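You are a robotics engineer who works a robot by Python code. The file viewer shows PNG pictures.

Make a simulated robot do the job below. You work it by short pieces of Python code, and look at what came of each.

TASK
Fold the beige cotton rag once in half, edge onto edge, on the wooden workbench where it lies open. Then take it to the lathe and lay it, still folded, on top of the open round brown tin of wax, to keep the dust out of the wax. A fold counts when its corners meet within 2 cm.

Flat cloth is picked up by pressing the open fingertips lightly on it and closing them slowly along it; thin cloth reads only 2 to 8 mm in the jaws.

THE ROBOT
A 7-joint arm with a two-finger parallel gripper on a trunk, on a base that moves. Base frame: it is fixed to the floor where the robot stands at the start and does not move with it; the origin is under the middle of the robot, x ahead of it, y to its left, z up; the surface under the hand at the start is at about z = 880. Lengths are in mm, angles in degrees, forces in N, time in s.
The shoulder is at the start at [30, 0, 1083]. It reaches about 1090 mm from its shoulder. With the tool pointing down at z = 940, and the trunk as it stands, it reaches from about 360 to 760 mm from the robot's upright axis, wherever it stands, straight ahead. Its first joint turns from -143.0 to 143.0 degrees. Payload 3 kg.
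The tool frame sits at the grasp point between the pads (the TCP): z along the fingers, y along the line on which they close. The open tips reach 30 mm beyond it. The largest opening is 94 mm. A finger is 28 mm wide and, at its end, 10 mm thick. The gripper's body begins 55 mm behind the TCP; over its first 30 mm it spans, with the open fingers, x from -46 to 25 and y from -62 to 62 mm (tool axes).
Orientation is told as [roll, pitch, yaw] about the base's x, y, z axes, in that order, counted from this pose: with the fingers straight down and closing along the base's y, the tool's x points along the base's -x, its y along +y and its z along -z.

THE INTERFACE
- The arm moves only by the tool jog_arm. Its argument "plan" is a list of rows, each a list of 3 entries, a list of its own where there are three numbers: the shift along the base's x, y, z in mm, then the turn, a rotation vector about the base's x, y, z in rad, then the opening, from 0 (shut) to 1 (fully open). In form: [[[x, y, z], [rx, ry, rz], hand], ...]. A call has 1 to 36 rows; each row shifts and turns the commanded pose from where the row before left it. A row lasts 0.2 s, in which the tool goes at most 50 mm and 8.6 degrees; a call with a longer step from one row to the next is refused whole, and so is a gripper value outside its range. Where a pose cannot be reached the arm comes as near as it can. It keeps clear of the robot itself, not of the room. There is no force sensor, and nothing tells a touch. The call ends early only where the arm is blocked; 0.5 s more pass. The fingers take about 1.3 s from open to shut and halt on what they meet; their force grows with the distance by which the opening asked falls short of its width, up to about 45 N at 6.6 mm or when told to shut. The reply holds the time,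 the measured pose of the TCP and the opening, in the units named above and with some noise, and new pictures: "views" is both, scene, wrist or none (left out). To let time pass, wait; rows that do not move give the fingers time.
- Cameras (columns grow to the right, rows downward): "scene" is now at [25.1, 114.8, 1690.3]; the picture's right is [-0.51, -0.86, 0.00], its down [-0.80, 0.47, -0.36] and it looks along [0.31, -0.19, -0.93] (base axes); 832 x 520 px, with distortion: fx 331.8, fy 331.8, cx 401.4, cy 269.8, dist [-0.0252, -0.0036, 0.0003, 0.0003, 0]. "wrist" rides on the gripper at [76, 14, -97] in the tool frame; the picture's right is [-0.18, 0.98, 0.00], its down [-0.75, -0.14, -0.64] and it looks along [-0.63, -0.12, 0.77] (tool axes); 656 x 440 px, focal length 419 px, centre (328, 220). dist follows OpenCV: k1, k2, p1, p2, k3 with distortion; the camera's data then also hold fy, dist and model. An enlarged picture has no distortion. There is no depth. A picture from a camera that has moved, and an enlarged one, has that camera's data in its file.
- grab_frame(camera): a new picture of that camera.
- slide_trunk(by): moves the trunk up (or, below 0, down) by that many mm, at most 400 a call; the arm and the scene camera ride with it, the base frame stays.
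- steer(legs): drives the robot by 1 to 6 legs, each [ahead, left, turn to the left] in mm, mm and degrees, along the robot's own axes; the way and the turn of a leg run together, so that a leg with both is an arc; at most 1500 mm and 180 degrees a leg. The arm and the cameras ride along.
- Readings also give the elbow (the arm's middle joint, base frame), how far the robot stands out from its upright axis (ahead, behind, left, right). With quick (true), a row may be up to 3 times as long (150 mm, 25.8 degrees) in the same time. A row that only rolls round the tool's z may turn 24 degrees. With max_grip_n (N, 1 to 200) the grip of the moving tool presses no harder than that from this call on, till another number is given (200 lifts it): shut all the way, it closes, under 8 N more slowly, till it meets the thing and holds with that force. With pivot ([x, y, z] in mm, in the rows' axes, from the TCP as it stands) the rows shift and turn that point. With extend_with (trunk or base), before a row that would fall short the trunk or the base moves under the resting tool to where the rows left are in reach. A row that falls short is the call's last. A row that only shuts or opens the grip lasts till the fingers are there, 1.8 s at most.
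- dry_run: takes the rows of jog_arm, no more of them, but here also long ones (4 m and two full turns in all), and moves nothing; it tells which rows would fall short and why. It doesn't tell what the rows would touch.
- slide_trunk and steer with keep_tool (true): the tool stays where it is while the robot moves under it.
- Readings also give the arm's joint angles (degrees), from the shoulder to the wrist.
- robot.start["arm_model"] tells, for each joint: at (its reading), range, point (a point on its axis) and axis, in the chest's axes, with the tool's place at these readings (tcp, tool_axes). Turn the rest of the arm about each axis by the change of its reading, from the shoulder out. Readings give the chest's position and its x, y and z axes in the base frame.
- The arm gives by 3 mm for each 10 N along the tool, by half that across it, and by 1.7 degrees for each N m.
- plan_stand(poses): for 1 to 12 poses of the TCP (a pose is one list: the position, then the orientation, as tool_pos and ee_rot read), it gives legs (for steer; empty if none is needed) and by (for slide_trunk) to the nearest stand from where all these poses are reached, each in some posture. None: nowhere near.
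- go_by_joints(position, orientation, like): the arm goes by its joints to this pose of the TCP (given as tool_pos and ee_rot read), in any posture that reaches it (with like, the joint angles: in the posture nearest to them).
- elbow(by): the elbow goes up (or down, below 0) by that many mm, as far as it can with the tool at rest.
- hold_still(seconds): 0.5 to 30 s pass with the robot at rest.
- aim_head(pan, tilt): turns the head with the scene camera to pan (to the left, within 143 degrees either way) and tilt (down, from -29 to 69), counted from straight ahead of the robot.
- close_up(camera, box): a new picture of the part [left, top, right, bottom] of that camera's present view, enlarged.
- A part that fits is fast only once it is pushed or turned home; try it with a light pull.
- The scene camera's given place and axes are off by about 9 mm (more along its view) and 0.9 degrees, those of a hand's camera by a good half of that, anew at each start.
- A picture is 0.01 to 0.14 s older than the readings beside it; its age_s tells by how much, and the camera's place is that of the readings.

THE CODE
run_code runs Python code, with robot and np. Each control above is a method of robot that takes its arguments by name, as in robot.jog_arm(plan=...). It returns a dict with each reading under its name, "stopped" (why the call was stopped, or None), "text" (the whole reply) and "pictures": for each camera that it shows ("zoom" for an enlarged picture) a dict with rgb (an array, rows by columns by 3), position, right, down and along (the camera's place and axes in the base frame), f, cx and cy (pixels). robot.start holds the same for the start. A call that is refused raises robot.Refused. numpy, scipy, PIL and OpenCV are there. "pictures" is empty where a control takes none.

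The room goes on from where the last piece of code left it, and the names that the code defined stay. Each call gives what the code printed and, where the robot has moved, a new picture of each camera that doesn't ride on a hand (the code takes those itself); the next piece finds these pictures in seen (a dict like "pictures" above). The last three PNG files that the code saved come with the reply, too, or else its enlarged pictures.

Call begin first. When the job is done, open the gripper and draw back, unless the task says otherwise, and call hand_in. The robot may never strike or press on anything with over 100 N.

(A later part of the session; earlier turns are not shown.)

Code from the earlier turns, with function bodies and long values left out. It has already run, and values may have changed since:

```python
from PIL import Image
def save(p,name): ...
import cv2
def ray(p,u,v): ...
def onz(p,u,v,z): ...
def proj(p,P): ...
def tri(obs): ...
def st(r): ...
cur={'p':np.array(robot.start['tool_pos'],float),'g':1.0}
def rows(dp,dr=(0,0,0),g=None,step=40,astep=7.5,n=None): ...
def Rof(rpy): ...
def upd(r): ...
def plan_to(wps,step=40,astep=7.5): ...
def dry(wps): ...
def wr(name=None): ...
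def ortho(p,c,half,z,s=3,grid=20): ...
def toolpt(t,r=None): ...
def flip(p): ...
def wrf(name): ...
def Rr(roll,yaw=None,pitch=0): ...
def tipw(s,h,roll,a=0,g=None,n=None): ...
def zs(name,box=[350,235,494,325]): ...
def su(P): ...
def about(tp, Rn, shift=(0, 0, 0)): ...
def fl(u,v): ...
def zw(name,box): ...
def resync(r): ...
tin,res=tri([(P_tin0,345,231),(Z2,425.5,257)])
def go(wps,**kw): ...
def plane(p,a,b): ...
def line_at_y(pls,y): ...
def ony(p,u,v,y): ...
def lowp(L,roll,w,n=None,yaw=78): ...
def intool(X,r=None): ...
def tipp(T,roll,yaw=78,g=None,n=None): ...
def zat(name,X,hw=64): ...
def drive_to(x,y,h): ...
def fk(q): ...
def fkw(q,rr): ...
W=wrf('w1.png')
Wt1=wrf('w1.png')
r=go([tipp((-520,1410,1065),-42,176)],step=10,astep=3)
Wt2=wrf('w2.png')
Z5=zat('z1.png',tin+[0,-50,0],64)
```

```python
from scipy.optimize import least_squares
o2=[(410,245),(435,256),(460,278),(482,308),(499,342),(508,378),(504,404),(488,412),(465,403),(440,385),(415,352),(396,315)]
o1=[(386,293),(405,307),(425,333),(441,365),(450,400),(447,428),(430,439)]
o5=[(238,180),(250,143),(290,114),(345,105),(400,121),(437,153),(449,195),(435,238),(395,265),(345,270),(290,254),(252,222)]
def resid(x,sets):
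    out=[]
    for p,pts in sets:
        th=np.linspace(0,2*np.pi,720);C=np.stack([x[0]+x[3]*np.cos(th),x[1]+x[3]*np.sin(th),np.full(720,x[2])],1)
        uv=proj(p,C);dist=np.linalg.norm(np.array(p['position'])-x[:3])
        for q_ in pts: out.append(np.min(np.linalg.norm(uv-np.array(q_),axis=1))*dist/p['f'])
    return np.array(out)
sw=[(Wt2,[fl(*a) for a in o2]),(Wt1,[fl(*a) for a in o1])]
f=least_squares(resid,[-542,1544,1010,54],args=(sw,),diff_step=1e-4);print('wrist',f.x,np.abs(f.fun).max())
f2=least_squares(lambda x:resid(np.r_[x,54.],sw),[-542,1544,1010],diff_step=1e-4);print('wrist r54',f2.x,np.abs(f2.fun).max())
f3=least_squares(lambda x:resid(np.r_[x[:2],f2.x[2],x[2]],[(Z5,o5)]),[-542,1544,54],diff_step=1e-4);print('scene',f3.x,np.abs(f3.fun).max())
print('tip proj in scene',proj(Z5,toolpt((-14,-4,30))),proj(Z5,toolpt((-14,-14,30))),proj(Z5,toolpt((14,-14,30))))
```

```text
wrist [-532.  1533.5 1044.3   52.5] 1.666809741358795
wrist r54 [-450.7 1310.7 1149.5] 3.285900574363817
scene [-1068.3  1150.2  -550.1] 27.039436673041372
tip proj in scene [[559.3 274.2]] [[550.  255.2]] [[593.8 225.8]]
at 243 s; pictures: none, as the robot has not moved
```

```python
def res2(x,sets):
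    return np.array([np.linalg.norm(onz(p,*q_,x[2])[:2]-x[:2])-x[3] for p,pts in sets for q_ in pts])
f=least_squares(res2,[-542,1544,1010,54],args=(sw,));print('wrist',f.x,np.abs(f.fun).max())
for zz in (1000,1005,1010,1015):
    a=[least_squares(lambda x:res2(np.r_[x[:2],zz,x[2]],[s]),[-542,1544,54]) for s in sw+[(Z5,o5)]]
    print(zz,[(k.x,round(np.abs(k.fun).max(),1)) for k in a])
```

```text
wrist [-529.4 1527.1 1047.9   51.6] 2.6015965656985216
1000 [(array([-566.7, 1629.2,   76.3]), np.float64(4.2)), (array([-555.9, 1613.2,   66.6]), np.float64(0.5)), (array([-529.5, 1555. ,   54.8]), np.float64(1.7))]
1005 [(array([-562.8, 1618.5,   73.7]), np.float64(4.0)), (array([-553.1, 1604.5,   64.8]), np.float64(0.5)), (array([-532.6, 1552.3,   54.5]), np.float64(1.7))]
1010 [(array([-558.9, 1607.8,   71.2]), np.float64(3.9)), (array([-550.3, 1595.8,   63.1]), np.float64(0.5)), (array([-535.7, 1549.5,   54.1]), np.float64(1.7))]
1015 [(array([-555. , 1597.2,   68.6]), np.float64(3.8)), (array([-547.5, 1587.1,   61.3]), np.float64(0.5)), (array([-538.8, 1546.8,   53.8]), np.float64(1.7))]
at 243 s; pictures: none, as the robot has not moved
```

```python
def overlay(p,circs,flipit=False,pts=None):
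    im=np.ascontiguousarray(p['rgb']).astype(np.uint8).copy()
    th=np.linspace(0,2*np.pi,120)
    for x,col in circs:
        C=np.stack([x[0]+x[3]*np.cos(th),x[1]+x[3]*np.sin(th),np.full(120,x[2])],1)
        cv2.polylines(im,[np.round(proj(p,C)*16).astype(np.int32)],True,col,1,cv2.LINE_AA,4)
    for q_ in (pts or []):cv2.circle(im,(int(q_[0]),int(q_[1])),2,(255,0,255),-1)
    return im[::-1,::-1] if flipit else im
cs=[((-535.7,1549.5,1010,54),(0,255,0)),((-529.4,1527.1,1047.9,51.6),(0,0,255))]
Image.fromarray(np.hstack([overlay(Wt1,cs,True,sw[1][1]),overlay(Wt2,cs,True,sw[0][1])])).save('o.png')
Image.fromarray(overlay(Z5,cs)).save('z1.png')
with np.printoptions(precision=3):
    for p in (Wt1,Wt2):print({k:v for k,v in p.items() if k!='rgb'})
```

```text
{'position': array([-451.5, 1285.6, 1188.4]), 'right': array([-0.231, -0.677, -0.699]), 'down': array([-0.779, -0.301,  0.55 ]), 'along': array([-0.583,  0.671, -0.458]), 'f': 419.1, 'cx': 328.0, 'cy': 220.0, 'age_s': 0.048}
{'position': array([-450.5, 1310.7, 1149. ]), 'right': array([-0.236, -0.713, -0.66 ]), 'down': array([-0.774, -0.273,  0.572]), 'along': array([-0.588,  0.646, -0.487]), 'f': 419.1, 'cx': 328.0, 'cy': 220.0, 'age_s': 0.017}
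at 243 s; pictures: o.png, z1.png
```

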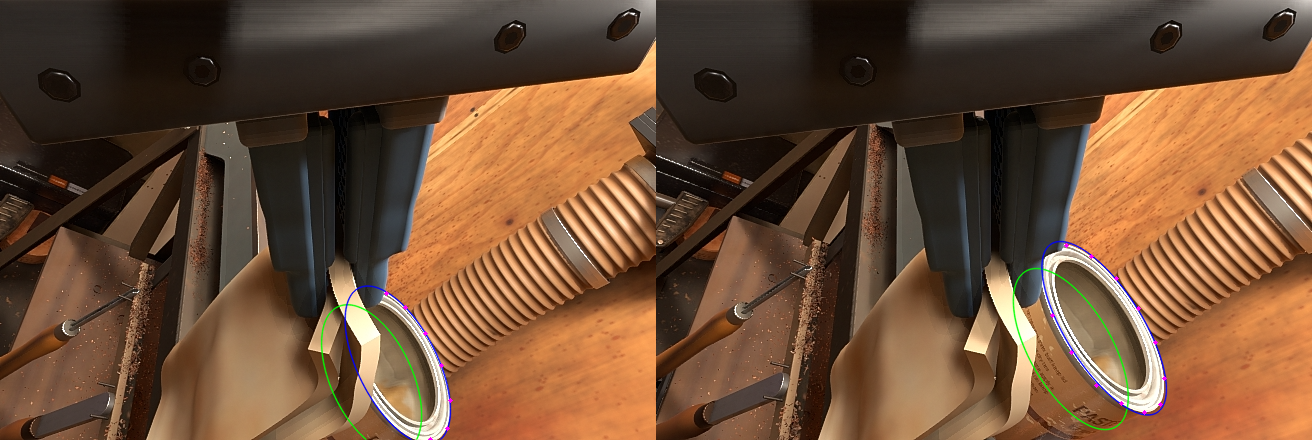

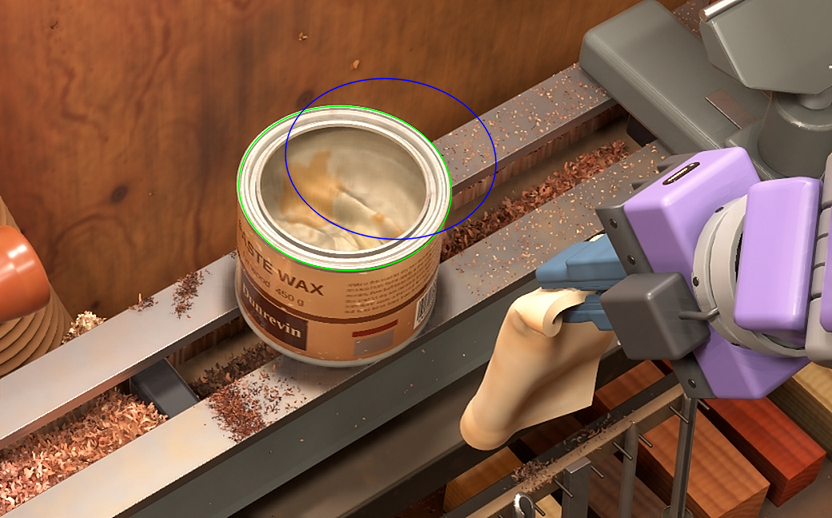

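```python
r=go([tipp((-500,1390,1130),-30,176),tipp((-490,1385,1190),-12,176)],step=12,astep=3);upd(robot.hold_still(seconds=1))
Wt3=wrf('w1.png')
r=go([tipp((-495,1420,1110),-15,176)],step=10,astep=3);upd(robot.hold_still(seconds=1))
Wt4=wrf('w2.png')
```

```text
cmd [-490.4 1378.8 1219.3] [-12.   0. 176.] meas [-491.1, 1381.6, 1217.4] [-12.3, 0.1, 175.8] grip 7.1 t 247.0
cmd [-495.5 1412.3 1139. ] [-15.   0. 176.] meas [-497.4, 1413.6, 1139.2] [-15.2, 0.0, 175.8] grip 7.1 t 250.3
at 252 s; pictures: scene, w1.png, w2.png
```

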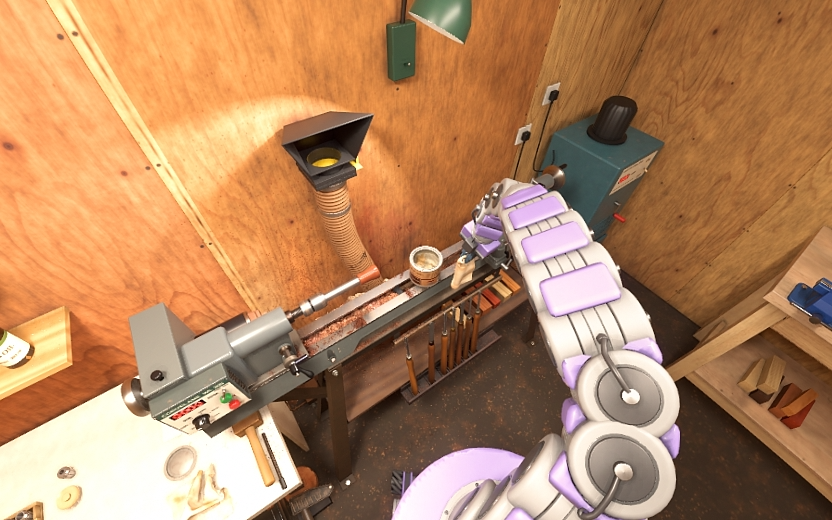

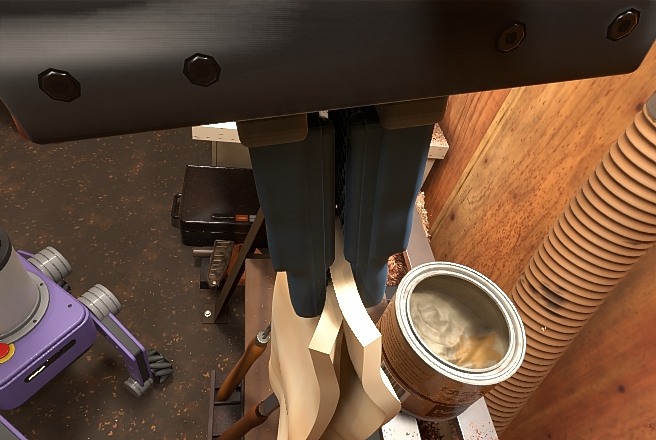

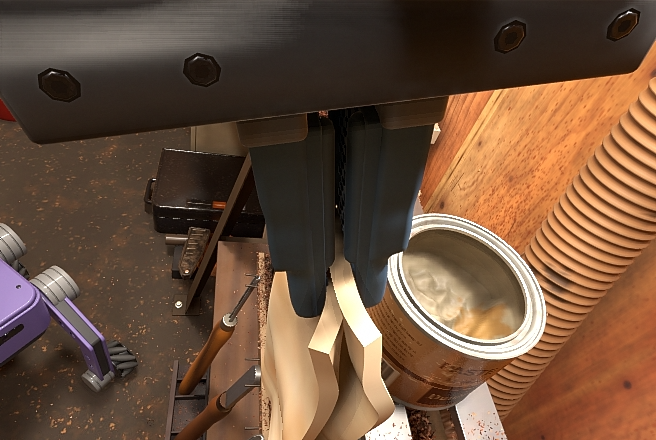

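```python
o3=[(440,261),(470,268),(500,289),(519,315),(526,345),(518,371),(490,386),(455,380),(422,359),(402,332),(395,300),(408,272)]
o4=[(430,213),(465,219),(500,237),(528,267),(544,300),(544,330),(527,353),(495,360),(455,350),(420,327),(396,297),(388,268)]
sw=[(Wt2,[fl(*a) for a in o2]),(Wt1,[fl(*a) for a in o1]),(Wt3,[fl(*a) for a in o3]),(Wt4,[fl(*a) for a in o4])]
def res3(x,sets):
    return res2(x,sets)/x[3]*53
f=least_squares(res3,[-535,1535,1043,54],args=(sw,));print('wrist',f.x,np.abs(f.fun).max(),f.fun.std())
TIN=f.x.copy()
for s in sw+[(Z5,o5)]:
    k=least_squares(lambda x:res2(np.r_[x[:2],TIN[2],x[2]],[s]),[-542,1544,54]);print(k.x)
cs=[(TIN,(0,255,0))]
Image.fromarray(np.vstack([np.hstack([overlay(Wt1,cs,True),overlay(Wt2,cs,True)]),np.hstack([overlay(Wt3,cs,True),overlay(Wt4,cs,True)])])).save('o.png')
print('inner',[np.linalg.norm(onz(Wt4,*fl(*a),TIN[2]-2)[:2]-TIN[:2]).round(1) for a in [(440,229),(505,265),(524,310),(490,340),(430,312),(402,265)]])
```

```text
wrist [-534.1 1543.1 1040.3   54.2] 4.144320769659733 1.5504916360926133
[-535.3 1543.1   55.7]
[-533.5 1543.2   52.4]
[-534.6 1544.    54.2]
[-532.9 1543.    53.6]
[-554.4 1532.9   52.2]
inner [np.float64(39.3), np.float64(38.1), np.float64(40.9), np.float64(42.1), np.float64(40.4), np.float64(41.4)]
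at 252 s; pictures: o.png
```

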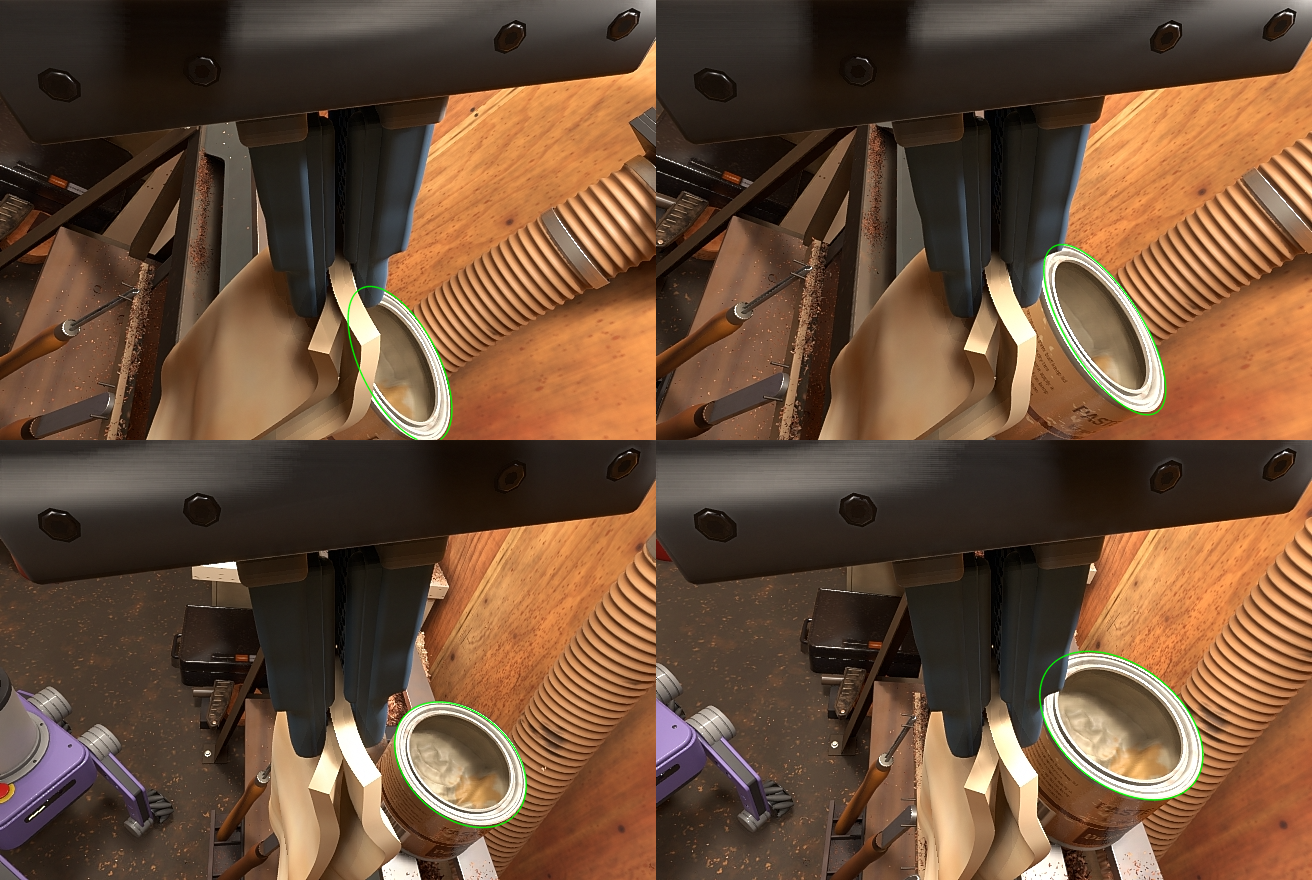

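```python
YT=176;dd=np.array([np.cos(np.radians(YT-90)),np.sin(np.radians(YT-90)),0]);ll=np.array([-dd[1],dd[0],0])
def tt(d,h,lat=-3,roll=-45,g=None,n=None): return tipp(TIN[:3]+dd*d+ll*lat+np.array([0,0,h]),roll,YT,g,n)
wp=[tipp((-505,1410,1195),-35,176),tt(-60,160),tt(75,160),tt(75,70),tt(45,48),tt(15,32),tt(-20,25),tt(-46,20)]
print(robot.dry_run(plan=plan_to(wp,step=25)[0])['text'])
r=go(wp[:3],step=12,astep=3);upd(robot.hold_still(seconds=1));st(cur['r'])
Z6=zat('z1.png',TIN[:3]+[0,30,60],64)
W=wrf('w1.png')
```

```text
every row is in reach
cmd [-527.4 1596.5 1221.5] [-45.   0. 176.] meas [-530.0, 1597.9, 1220.9] [-45.1, 0.2, 175.7] grip 7.0 t 257.9
{'stopped': None, 'time_s': 259.0, 'tool_pos': [-530.0, 1598.0, 1220.9], 'ee_rot': [-45.1, 0.2, 175.7], 'grip_width': 7.0, 'joint angles': [20.6, 20.6, -18.2, 12.5, -113.8, -11.9, 18.8], 'elbow': [-670.1, 1275.3, 1497.0], 'robot x, y, heading': [-993.5, 938.2, 43.2], 'trunk travel left (down, up)': [-309.0, 81.0]}
at 260 s; pictures: scene, z1.png, w1.png
```

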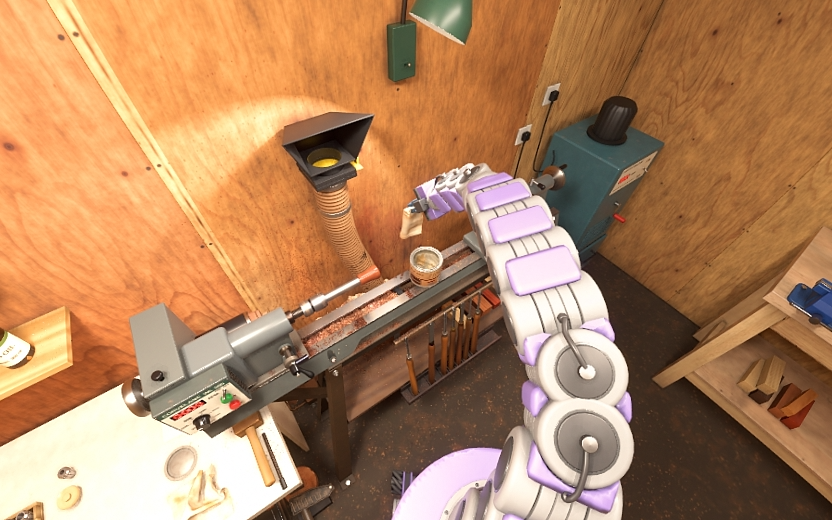

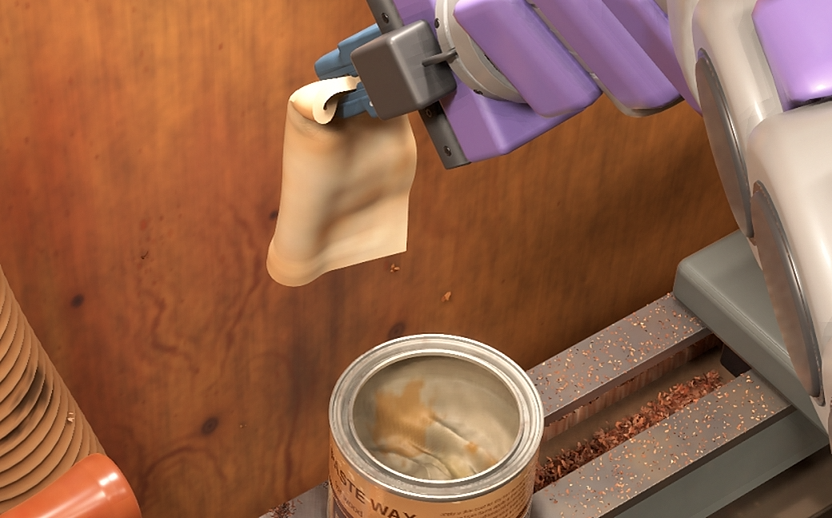

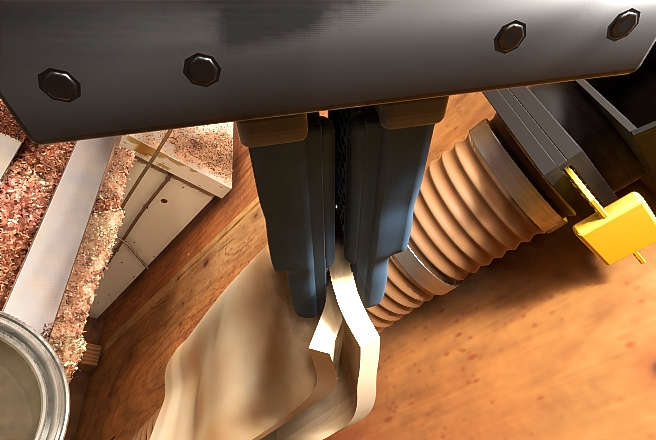

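```python
Image.fromarray(overlay(W,[(TIN,(0,255,0))],True)).save('o.png')
r=go([tt(75,110)],step=8)
r=go([tt(72,72)],step=6);upd(robot.hold_still(seconds=0.6))
Z6=zat('z1.png',TIN[:3]+[0,10,20],64)
W=wr();Image.fromarray(overlay(W,[(TIN,(0,255,0))],True)).save('w1.png')
```

```text
cmd [-527.4 1596.5 1171.5] [-45.   0. 176.] meas [-528.7, 1596.4, 1171.1] [-45.1, 0.2, 175.7] grip 7.0 t 261.8
cmd [-527.6 1593.5 1133.5] [-45.   0. 176.] meas [-528.6, 1594.4, 1132.2] [-45.0, 0.2, 175.8] grip 7.0 t 263.8
at 265 s; pictures: scene, o.png, z1.png, w1.png
```

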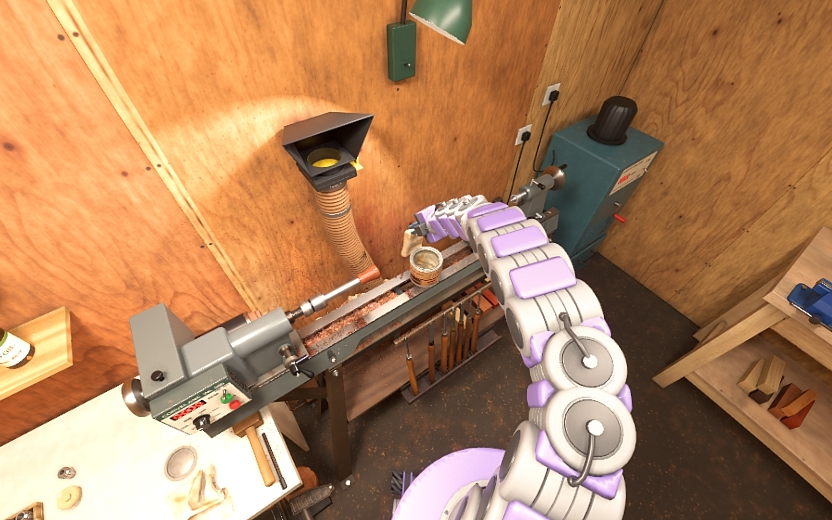

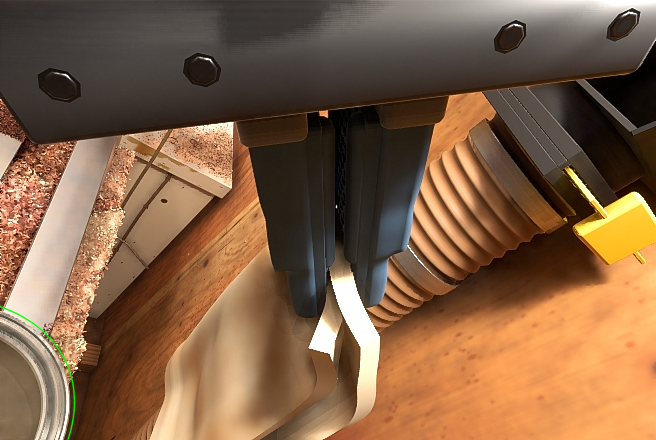

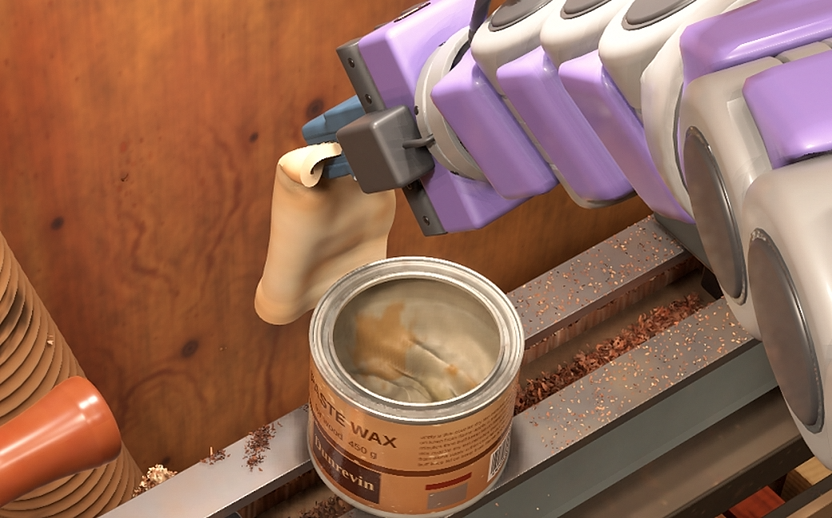

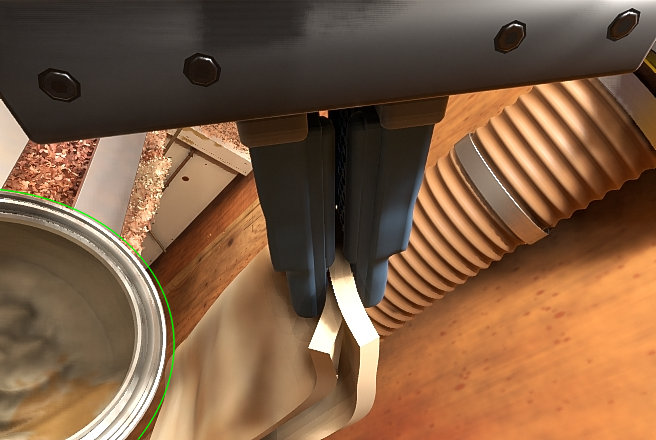

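```python
o6=[(0,191),(40,195),(85,213),(120,240),(148,275),(164,320),(166,355),(155,400),(130,438)]
sw.append((W,[fl(*a) for a in o6]))
f=least_squares(res3,TIN,args=(sw,));print('wrist',f.x,np.abs(f.fun).max(),f.fun.std())
f=least_squares(res3,TIN,args=(sw[2:],));print('wrist',f.x,np.abs(f.fun).max(),f.fun.std())
TIN=f.x.copy()
r=go([tt(58,48),tt(35,36)],step=4)
Z6=zat('z1.png',TIN[:3]+[0,10,20],50)
r=go([tt(5,28)],step=4)
Z7=zat('z2.png',TIN[:3]+[0,10,20],50)
W=wrf('w1.png')
```

```text
wrist [-533.7 1541.7 1041.1   53.8] 3.782144295110733 1.5541791738614346
wrist [-532.5 1540.7 1043.1   53.1] 2.0678546934676216 1.08444905822943
cmd [-528.6 1554.3 1100.3] [-45.   0. 176.] meas [-529.9, 1556.2, 1100.2] [-45.0, 0.2, 175.7] grip 7.0 t 268.6
cmd [-530.7 1524.4 1092.3] [-45.   0. 176.] meas [-532.6, 1526.0, 1094.7] [-45.0, 0.2, 175.7] grip 7.0 t 271.2
at 272 s; pictures: scene, z1.png, z2.png, w1.png
```

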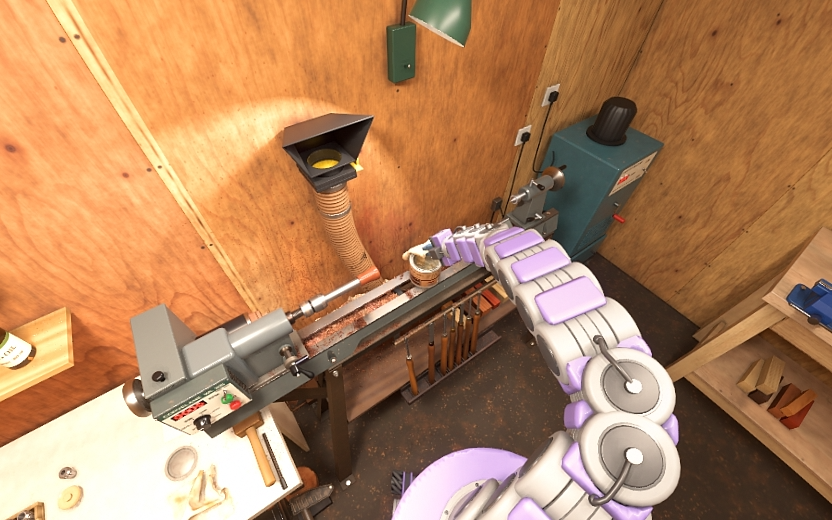

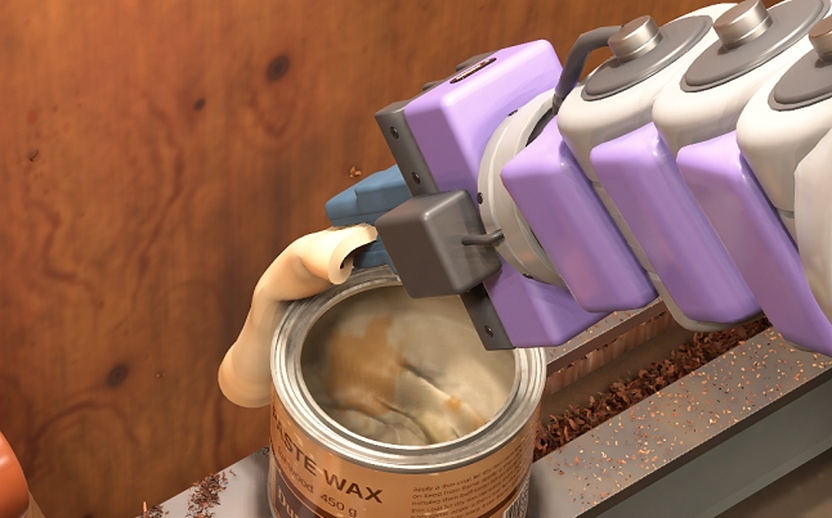

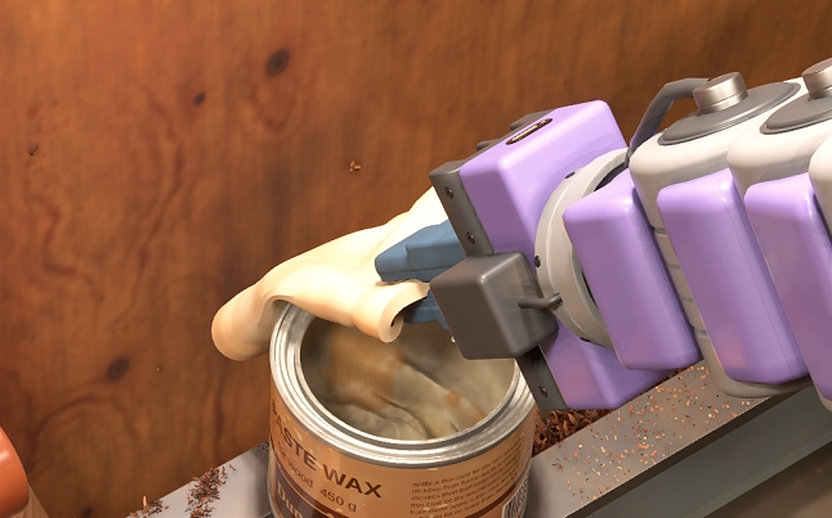

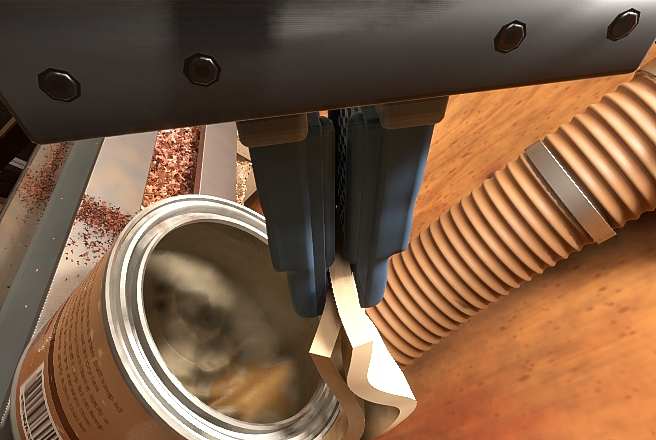

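```python
r=go([tt(-25,23)],step=4)
Z6=zat('z1.png',TIN[:3]+[0,10,20],50)
r=go([tt(-44,18,roll=-52)],step=3,astep=2);upd(robot.hold_still(seconds=0.6))
Z7=zat('z2.png',TIN[:3]+[0,10,20],50)
W=wrf('w1.png')
```

```text
cmd [-532.8 1494.4 1087.3] [-45.   0. 176.] meas [-534.3, 1496.0, 1088.9] [-45.1, 0.0, 175.8] grip 7.0 t 273.7
cmd [-534.3 1473.1 1079.5] [-52.   0. 176.] meas [-536.4, 1472.6, 1080.6] [-51.8, 0.1, 175.7] grip 7.0 t 276.0
at 277 s; pictures: scene, z1.png, z2.png, w1.png
```

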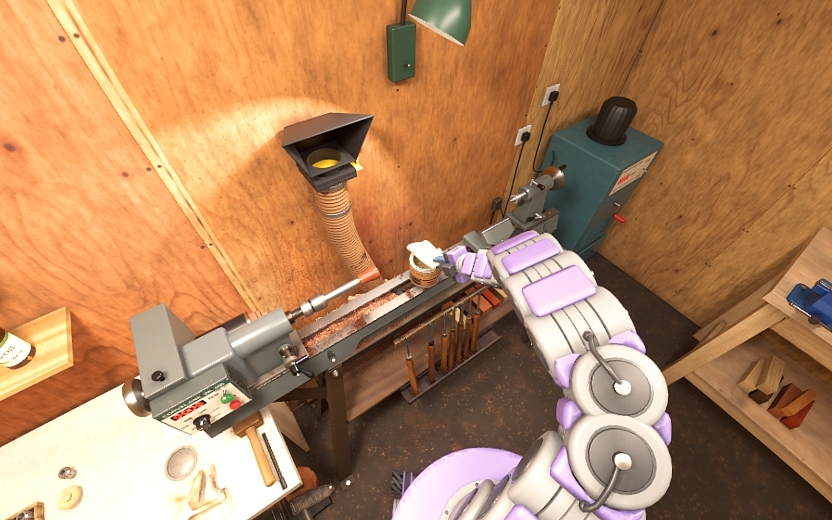

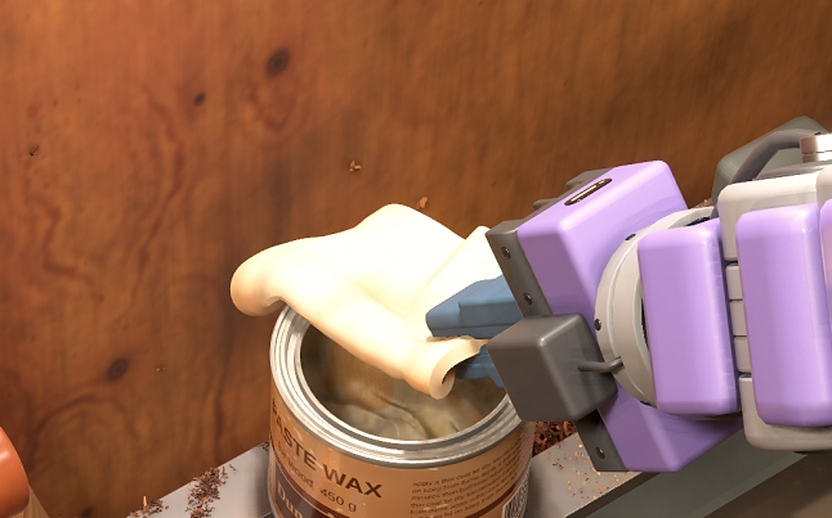

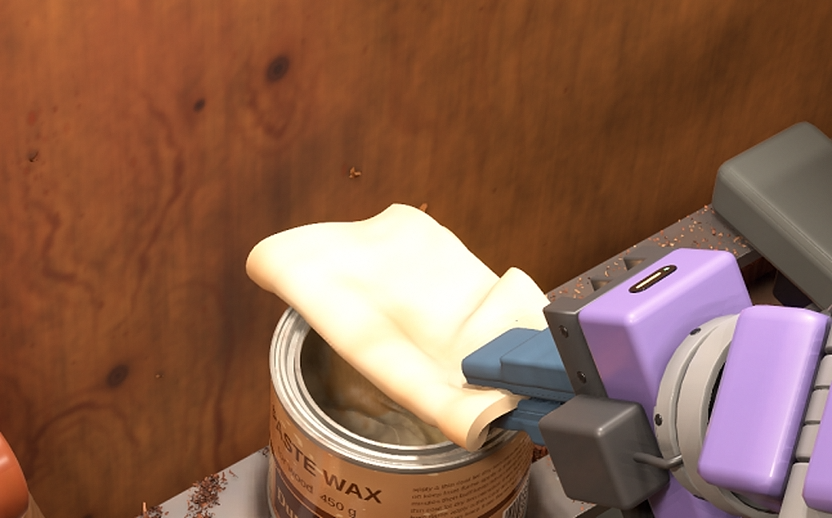

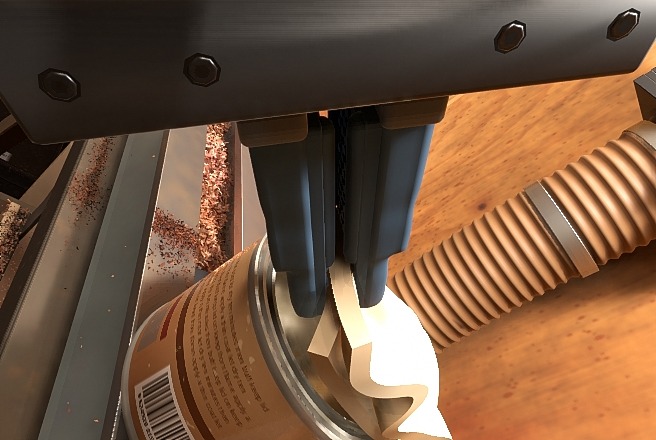

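```python
o7=[(290,308),(272,340),(270,375),(285,415),(320,452),(370,471),(420,473),(470,460)]
k=least_squares(lambda x:res2(np.r_[x[:2],TIN[2],52.2],[(Z7,o7)]),[-550,1535]);print(k.x,k.fun)
k5=least_squares(lambda x:res2(np.r_[x[:2],TIN[2],x[2]],[(Z5,o5)]),[-542,1544,54]);print(k5.x)
SC=np.r_[k.x,TIN[2]]
def dl(X,c=None):
    X=np.array(X)-(TIN[:3] if c is None else c);return np.array([X@dd,X@ll,X[2]])
for nm,uv,hs in [('foldfar',(247,265),(0,8)),('fold1',(300,317),(4,10)),('fold2',(370,385),(5,12)),('foldnear',(470,447),(8,15)),('openfar',(400,205),(10,20)),('open1',(470,250),(8,15)),('ridge',(515,268),(25,35)),('tipcorner',(466,382),(30,28))]:
    print(nm,[dl(onz(Z7,*uv,TIN[2]+h),SC) for h in hs])
print('tip corner true',dl(toolpt((-14,-13.5,30))),dl(toolpt((0,0,30))))
Image.fromarray(overlay(W,[(TIN,(0,255,0))],True)).save('w1.png')
```

```text
[-558.2 1531. ] [-0.7 -0.5 -0.6 -0.1  1.3  0.7 -0.5 -1.8]
[-556.2 1531.4   52. ]
foldfar [array([76. , 16.2,  0. ]), array([70.5, 20.7,  8. ])]
fold1 [array([40.2, 18.9,  4. ]), array([36.3, 22.3, 10. ])]
fold2 [array([-2.4, 19.9,  5. ]), array([-6.6, 23.8, 12. ])]
foldnear [array([-49. ,  11.4,   8. ]), array([-52.8,  15.4,  15. ])]
openfar [array([ 57. , -44.9,  10. ]), array([ 50.3, -38.4,  20. ])]
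open1 [array([ 23.7, -52.3,   8. ]), array([ 19.3, -47.7,  15. ])]
ridge [array([ -4.2, -48.6,  25. ]), array([-10.3, -41.9,  35. ])]
tipcorner [array([-37.5,   5.5,  30. ]), array([-36.4,   4.3,  28. ])]
tip corner true [-36.4  12.7  29.7] [-44.9  -1.3  19.1]
at 277 s; pictures: w1.png
```

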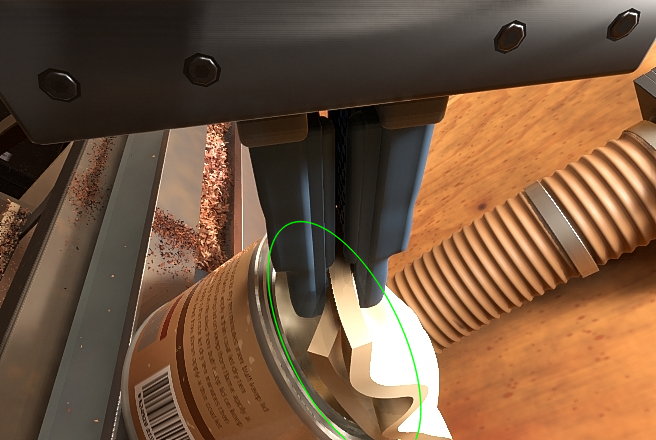

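```python
r=go([tt(-45,17,lat=9,roll=-55)],step=2,astep=1);upd(robot.hold_still(seconds=0.6))
Z8=zat('z2.png',TIN[:3]+[0,10,20],50)
W=wrf('w1.png')
print(dl(toolpt((0,0,30))),dl(toolpt((0,13.5,30))))
```

```text
cmd [-546.4 1472.  1077.3] [-55.   0. 176.] meas [-546.7, 1473.1, 1075.9] [-55.2, -0.2, 175.9] grip 7.0 t 278.8
[-43.9   9.1  16.1] [-51.6   9.2   5. ]
at 279 s; pictures: scene, z2.png, w1.png
```

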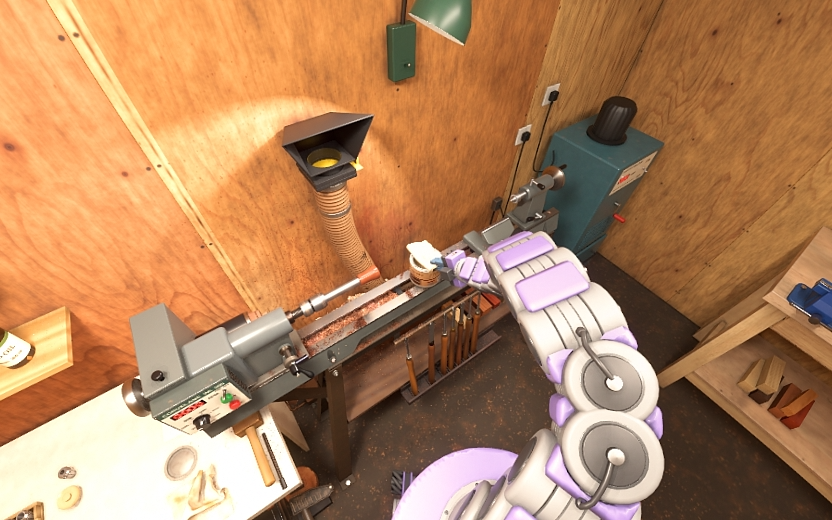

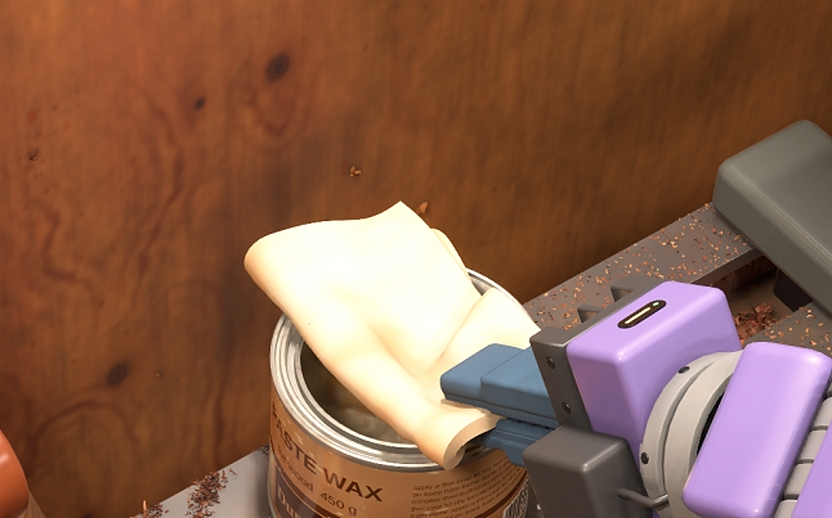

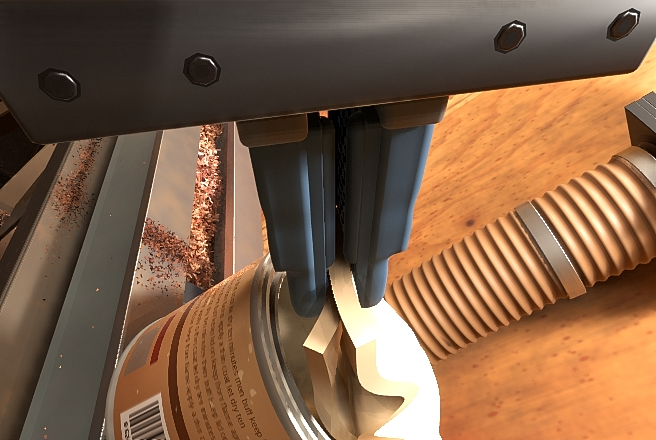

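```python
o8=[(284,315),(272,340),(270,375),(285,415),(320,452),(370,471),(420,473),(485,275),(515,298)]
k=least_squares(lambda x:res2(np.r_[x[:2],TIN[2],52.2],[(Z8,o8)]),[-550,1535]);print(k.x,k.fun)
SC=np.r_[k.x,TIN[2]]
for nm,uv,hs in [('foldfar',(245,262),(0,8)),('fold1',(290,322),(4,10)),('fold2',(355,398),(5,12)),('foldnear',(445,467),(8,15)),('openfar',(401,202),(10,20)),('open1',(445,235),(3,8)),('open2',(478,292),(8,15)),('ridge',(492,288),(20,30))]:
    print(nm,[dl(onz(Z8,*uv,TIN[2]+h),SC) for h in hs])
zw('w1.png',[230,260,498,439])
Z9=zat('z1.png',SC+[0,0,10],28)
```

```text
[-558.2 1530.2] [-0.   0.2  0.2  0.8  2.1  1.3 -0.2  2.5  1.6]
foldfar [array([77.8, 16.8,  0. ]), array([72.3, 21.3,  8. ])]
fold1 [array([40.7, 24.4,  4. ]), array([36.8, 27.8, 10. ])]
fold2 [array([-3.6, 29.2,  5. ]), array([-7.8, 33. , 12. ])]
foldnear [array([-50.1,  25.6,   8. ]), array([-53.9,  29.5,  15. ])]
openfar [array([ 58.1, -45.2,  10. ]), array([ 51.4, -38.7,  20. ])]
open1 [array([ 38.9, -52. ,   3. ]), array([ 35.7, -48.7,   8. ])]
open2 [array([  5.8, -39.5,   8. ]), array([  1.6, -35. ,  15. ])]
ridge [array([ -3.2, -37.3,  20. ]), array([ -9.3, -30.8,  30. ])]
at 279 s; pictures: w1.png, z1.png
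```

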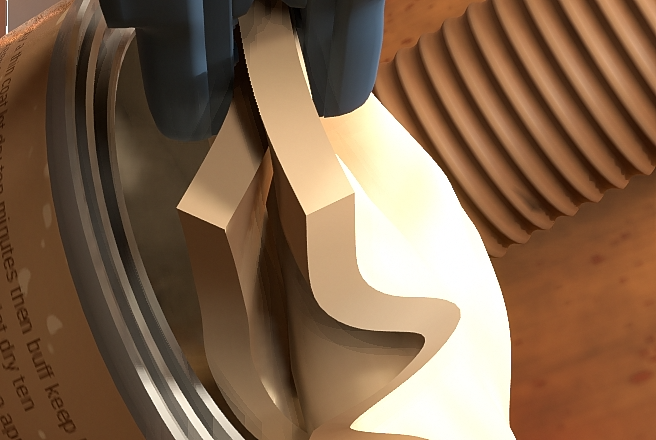

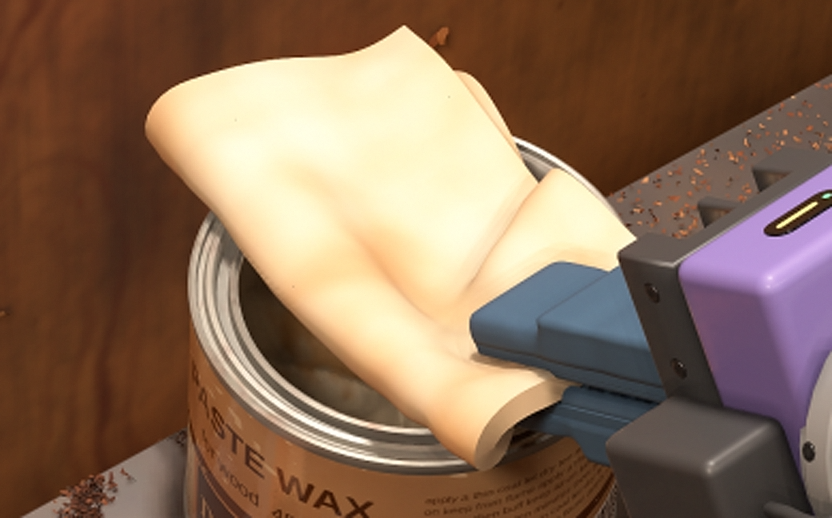

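```python
def arc(a,rad,roll,lat=11): return tt(50-rad*np.cos(np.radians(a)),3+rad*np.sin(np.radians(a)),lat=lat,roll=roll)
up=[arc(25,90,-52),arc(45,84,-42),arc(70,80,-30),arc(95,80,-20),tt(80,90,lat=11,roll=-12)]
dn=[arc(98,82,-15),arc(70,82,-32),arc(45,85,-50),arc(25,90,-64),tt(-45,16,lat=11,roll=-76)]
print(robot.dry_run(plan=plan_to(up+dn,step=20,astep=7)[0])['text'])
r=go(up[:2],step=5,astep=2.5)
Za=zat('z1.png',SC+[0,10,30],50)
r=go(up[2:],step=5,astep=2.5);upd(robot.hold_still(seconds=1));st(cur['r'])
Zb=zat('z2.png',SC+[0,10,30],50)
W=wrf('w1.png')
```

```text
would fall short: row 10, 11 (row 10: joint 5 at its end (1 is at the shoulder); short by 14.0 mm and 4.0 degrees; another posture of the arm reaches the last pose; with extend_with the robot looks for a place from which the rows are in reach)
cmd [-545.6 1512.1 1127.7] [-42.   0. 176.] meas [-547.7, 1514.2, 1127.5] [-42.0, 0.2, 175.6] grip 7.0 t 282.8
DRY: would fall short: row 18, 19, 20, 21, 22, 23 (row 18: joint 5 at its end (1 is at the shoulder); short by 4.0 mm and 1.0 degrees; no clear posture reaches the last pose from here; it does with the base 100.0 mm ahead and 0.0 to the left; it does with the tool turned by [15.0, -1.0, 0.0] degrees about the base axes; with extend_with the robot looks for a place from which the rows are in reach)
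Traceback (most recent call last):
  File "code73", line 8, in <module>
    r=go(up[2:],step=5,astep=2.5);upd(robot.hold_still(seconds=1));st(cur['r'])
  File "code41", line 5, in go
    r=_go(wps,**kw)
  File "code5", line 27, in go
    print('DRY:',t);raise RuntimeError('unreachable')
                    ^^^^^^^^^^^^^^^^^^^^^^^^^^^^^^^^^
RuntimeError: unreachable
at 283 s; pictures: scene, z1.png
```

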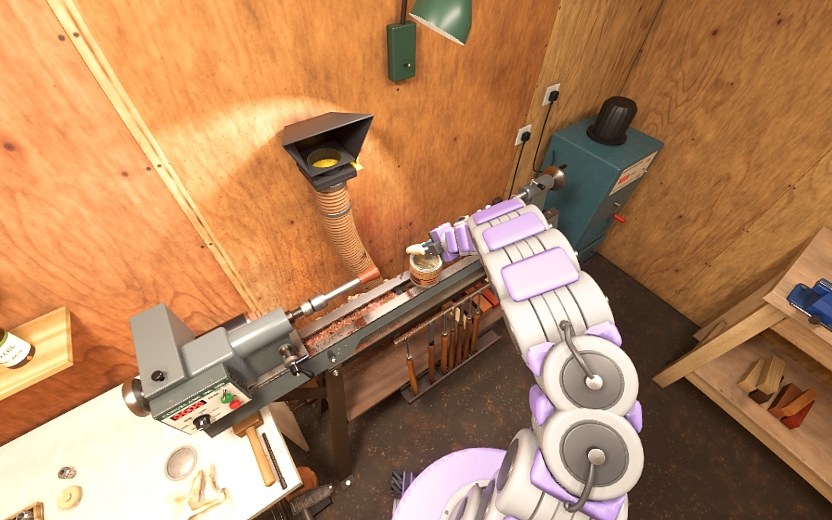

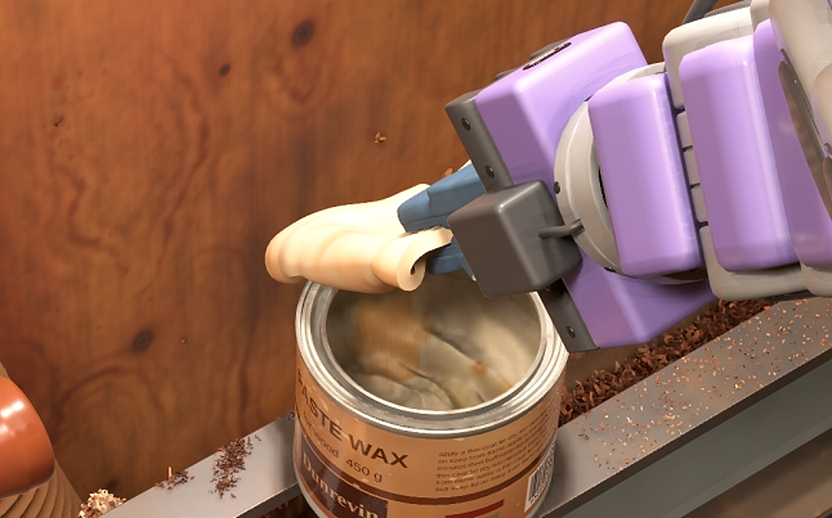

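```python
up=[arc(70,80,-36),arc(95,80,-33),tt(82,88,lat=11,roll=-32)]
dn=[arc(98,82,-32),arc(70,82,-38),arc(45,85,-52),arc(25,90,-65),tt(-45,16,lat=11,roll=-76)]
print(robot.dry_run(plan=plan_to(up+dn,step=15,astep=6)[0])['text'])
r=go(up,step=5,astep=2.5);upd(robot.hold_still(seconds=1));st(cur['r'])
Zb=zat('z2.png',SC+[0,10,30],50)
W=wrf('w1.png')
```

```text
every row is in reach
cmd [-538.9 1607.5 1156.5] [-32.  -0. 176.] meas [-540.8, 1608.9, 1155.8] [-32.3, 0.1, 175.6] grip 7.1 t 287.7
{'stopped': None, 'time_s': 288.7, 'tool_pos': [-541.0, 1608.8, 1156.1], 'ee_rot': [-31.9, -0.2, 175.6], 'grip_width': 7.1, 'joint angles': [8.5, 24.0, -11.3, 9.6, -148.2, -14.3, 43.5], 'elbow': [-666.2, 1313.3, 1462.0], 'robot x, y, heading': [-993.5, 938.3, 43.2], 'trunk travel left (down, up)': [-309.0, 81.0]}
at 289 s; pictures: scene, z2.png, w1.png
```

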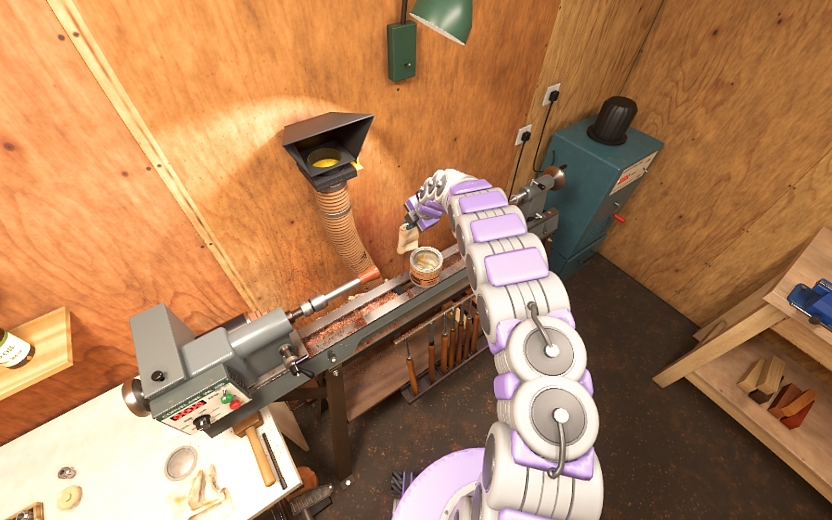

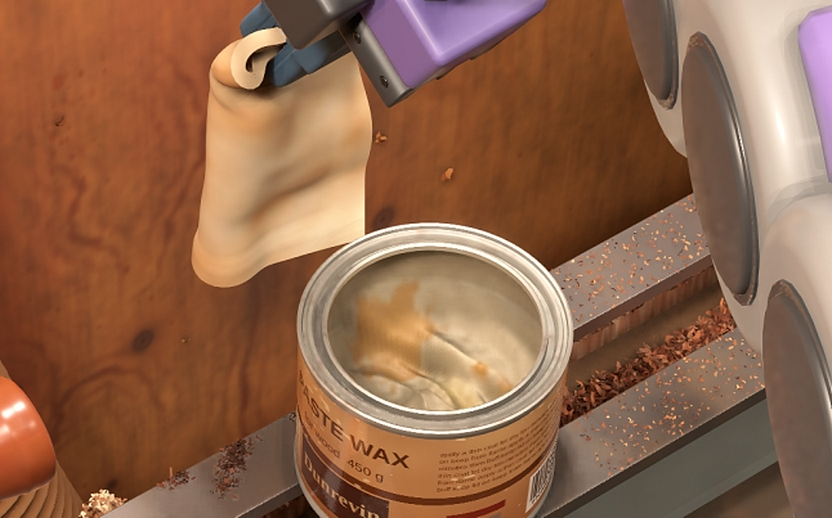

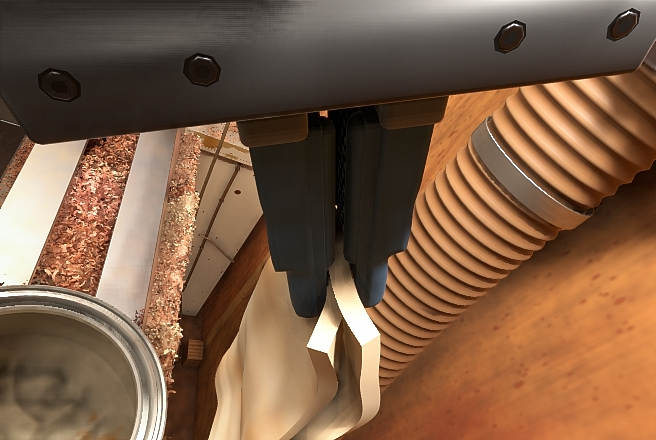

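```python
r=go(dn[:3],step=4,astep=2)
Za=zat('z1.png',SC+[0,10,20],44)
r=go(dn[3:],step=4,astep=2);upd(robot.hold_still(seconds=1));st(cur['r'])
Zb=zat('z2.png',SC+[0,0,10],36)
W=wrf('w1.png')
print(dl(toolpt((0,0,30))),dl(toolpt((0,13.5,30))))
```

```text
cmd [-545.9 1507.9 1124.6] [-52.  -0. 176.] meas [-546.1, 1509.7, 1125.9] [-51.7, -0.1, 175.6] grip 7.1 t 295.1
cmd [-548.7 1467.6 1066.3] [-76.  -0. 176.] meas [-549.6, 1467.9, 1067.6] [-76.0, 0.0, 175.9] grip 4.7 t 299.4
{'stopped': None, 'time_s': 300.4, 'tool_pos': [-550.3, 1466.6, 1067.4], 'ee_rot': [-76.0, 0.0, 175.9], 'grip_width': 4.7, 'joint angles': [42.3, 25.3, -28.9, 21.2, -31.5, -23.6, -72.9], 'elbow': [-629.3, 1179.0, 1336.4], 'robot x, y, heading': [-993.5, 938.2, 43.2], 'trunk travel left (down, up)': [-309.0, 81.0]}
[-46.1  12.5  17.1] [-49.4  12.5   4. ]
at 300 s; pictures: scene, z1.png, z2.png, w1.png
```

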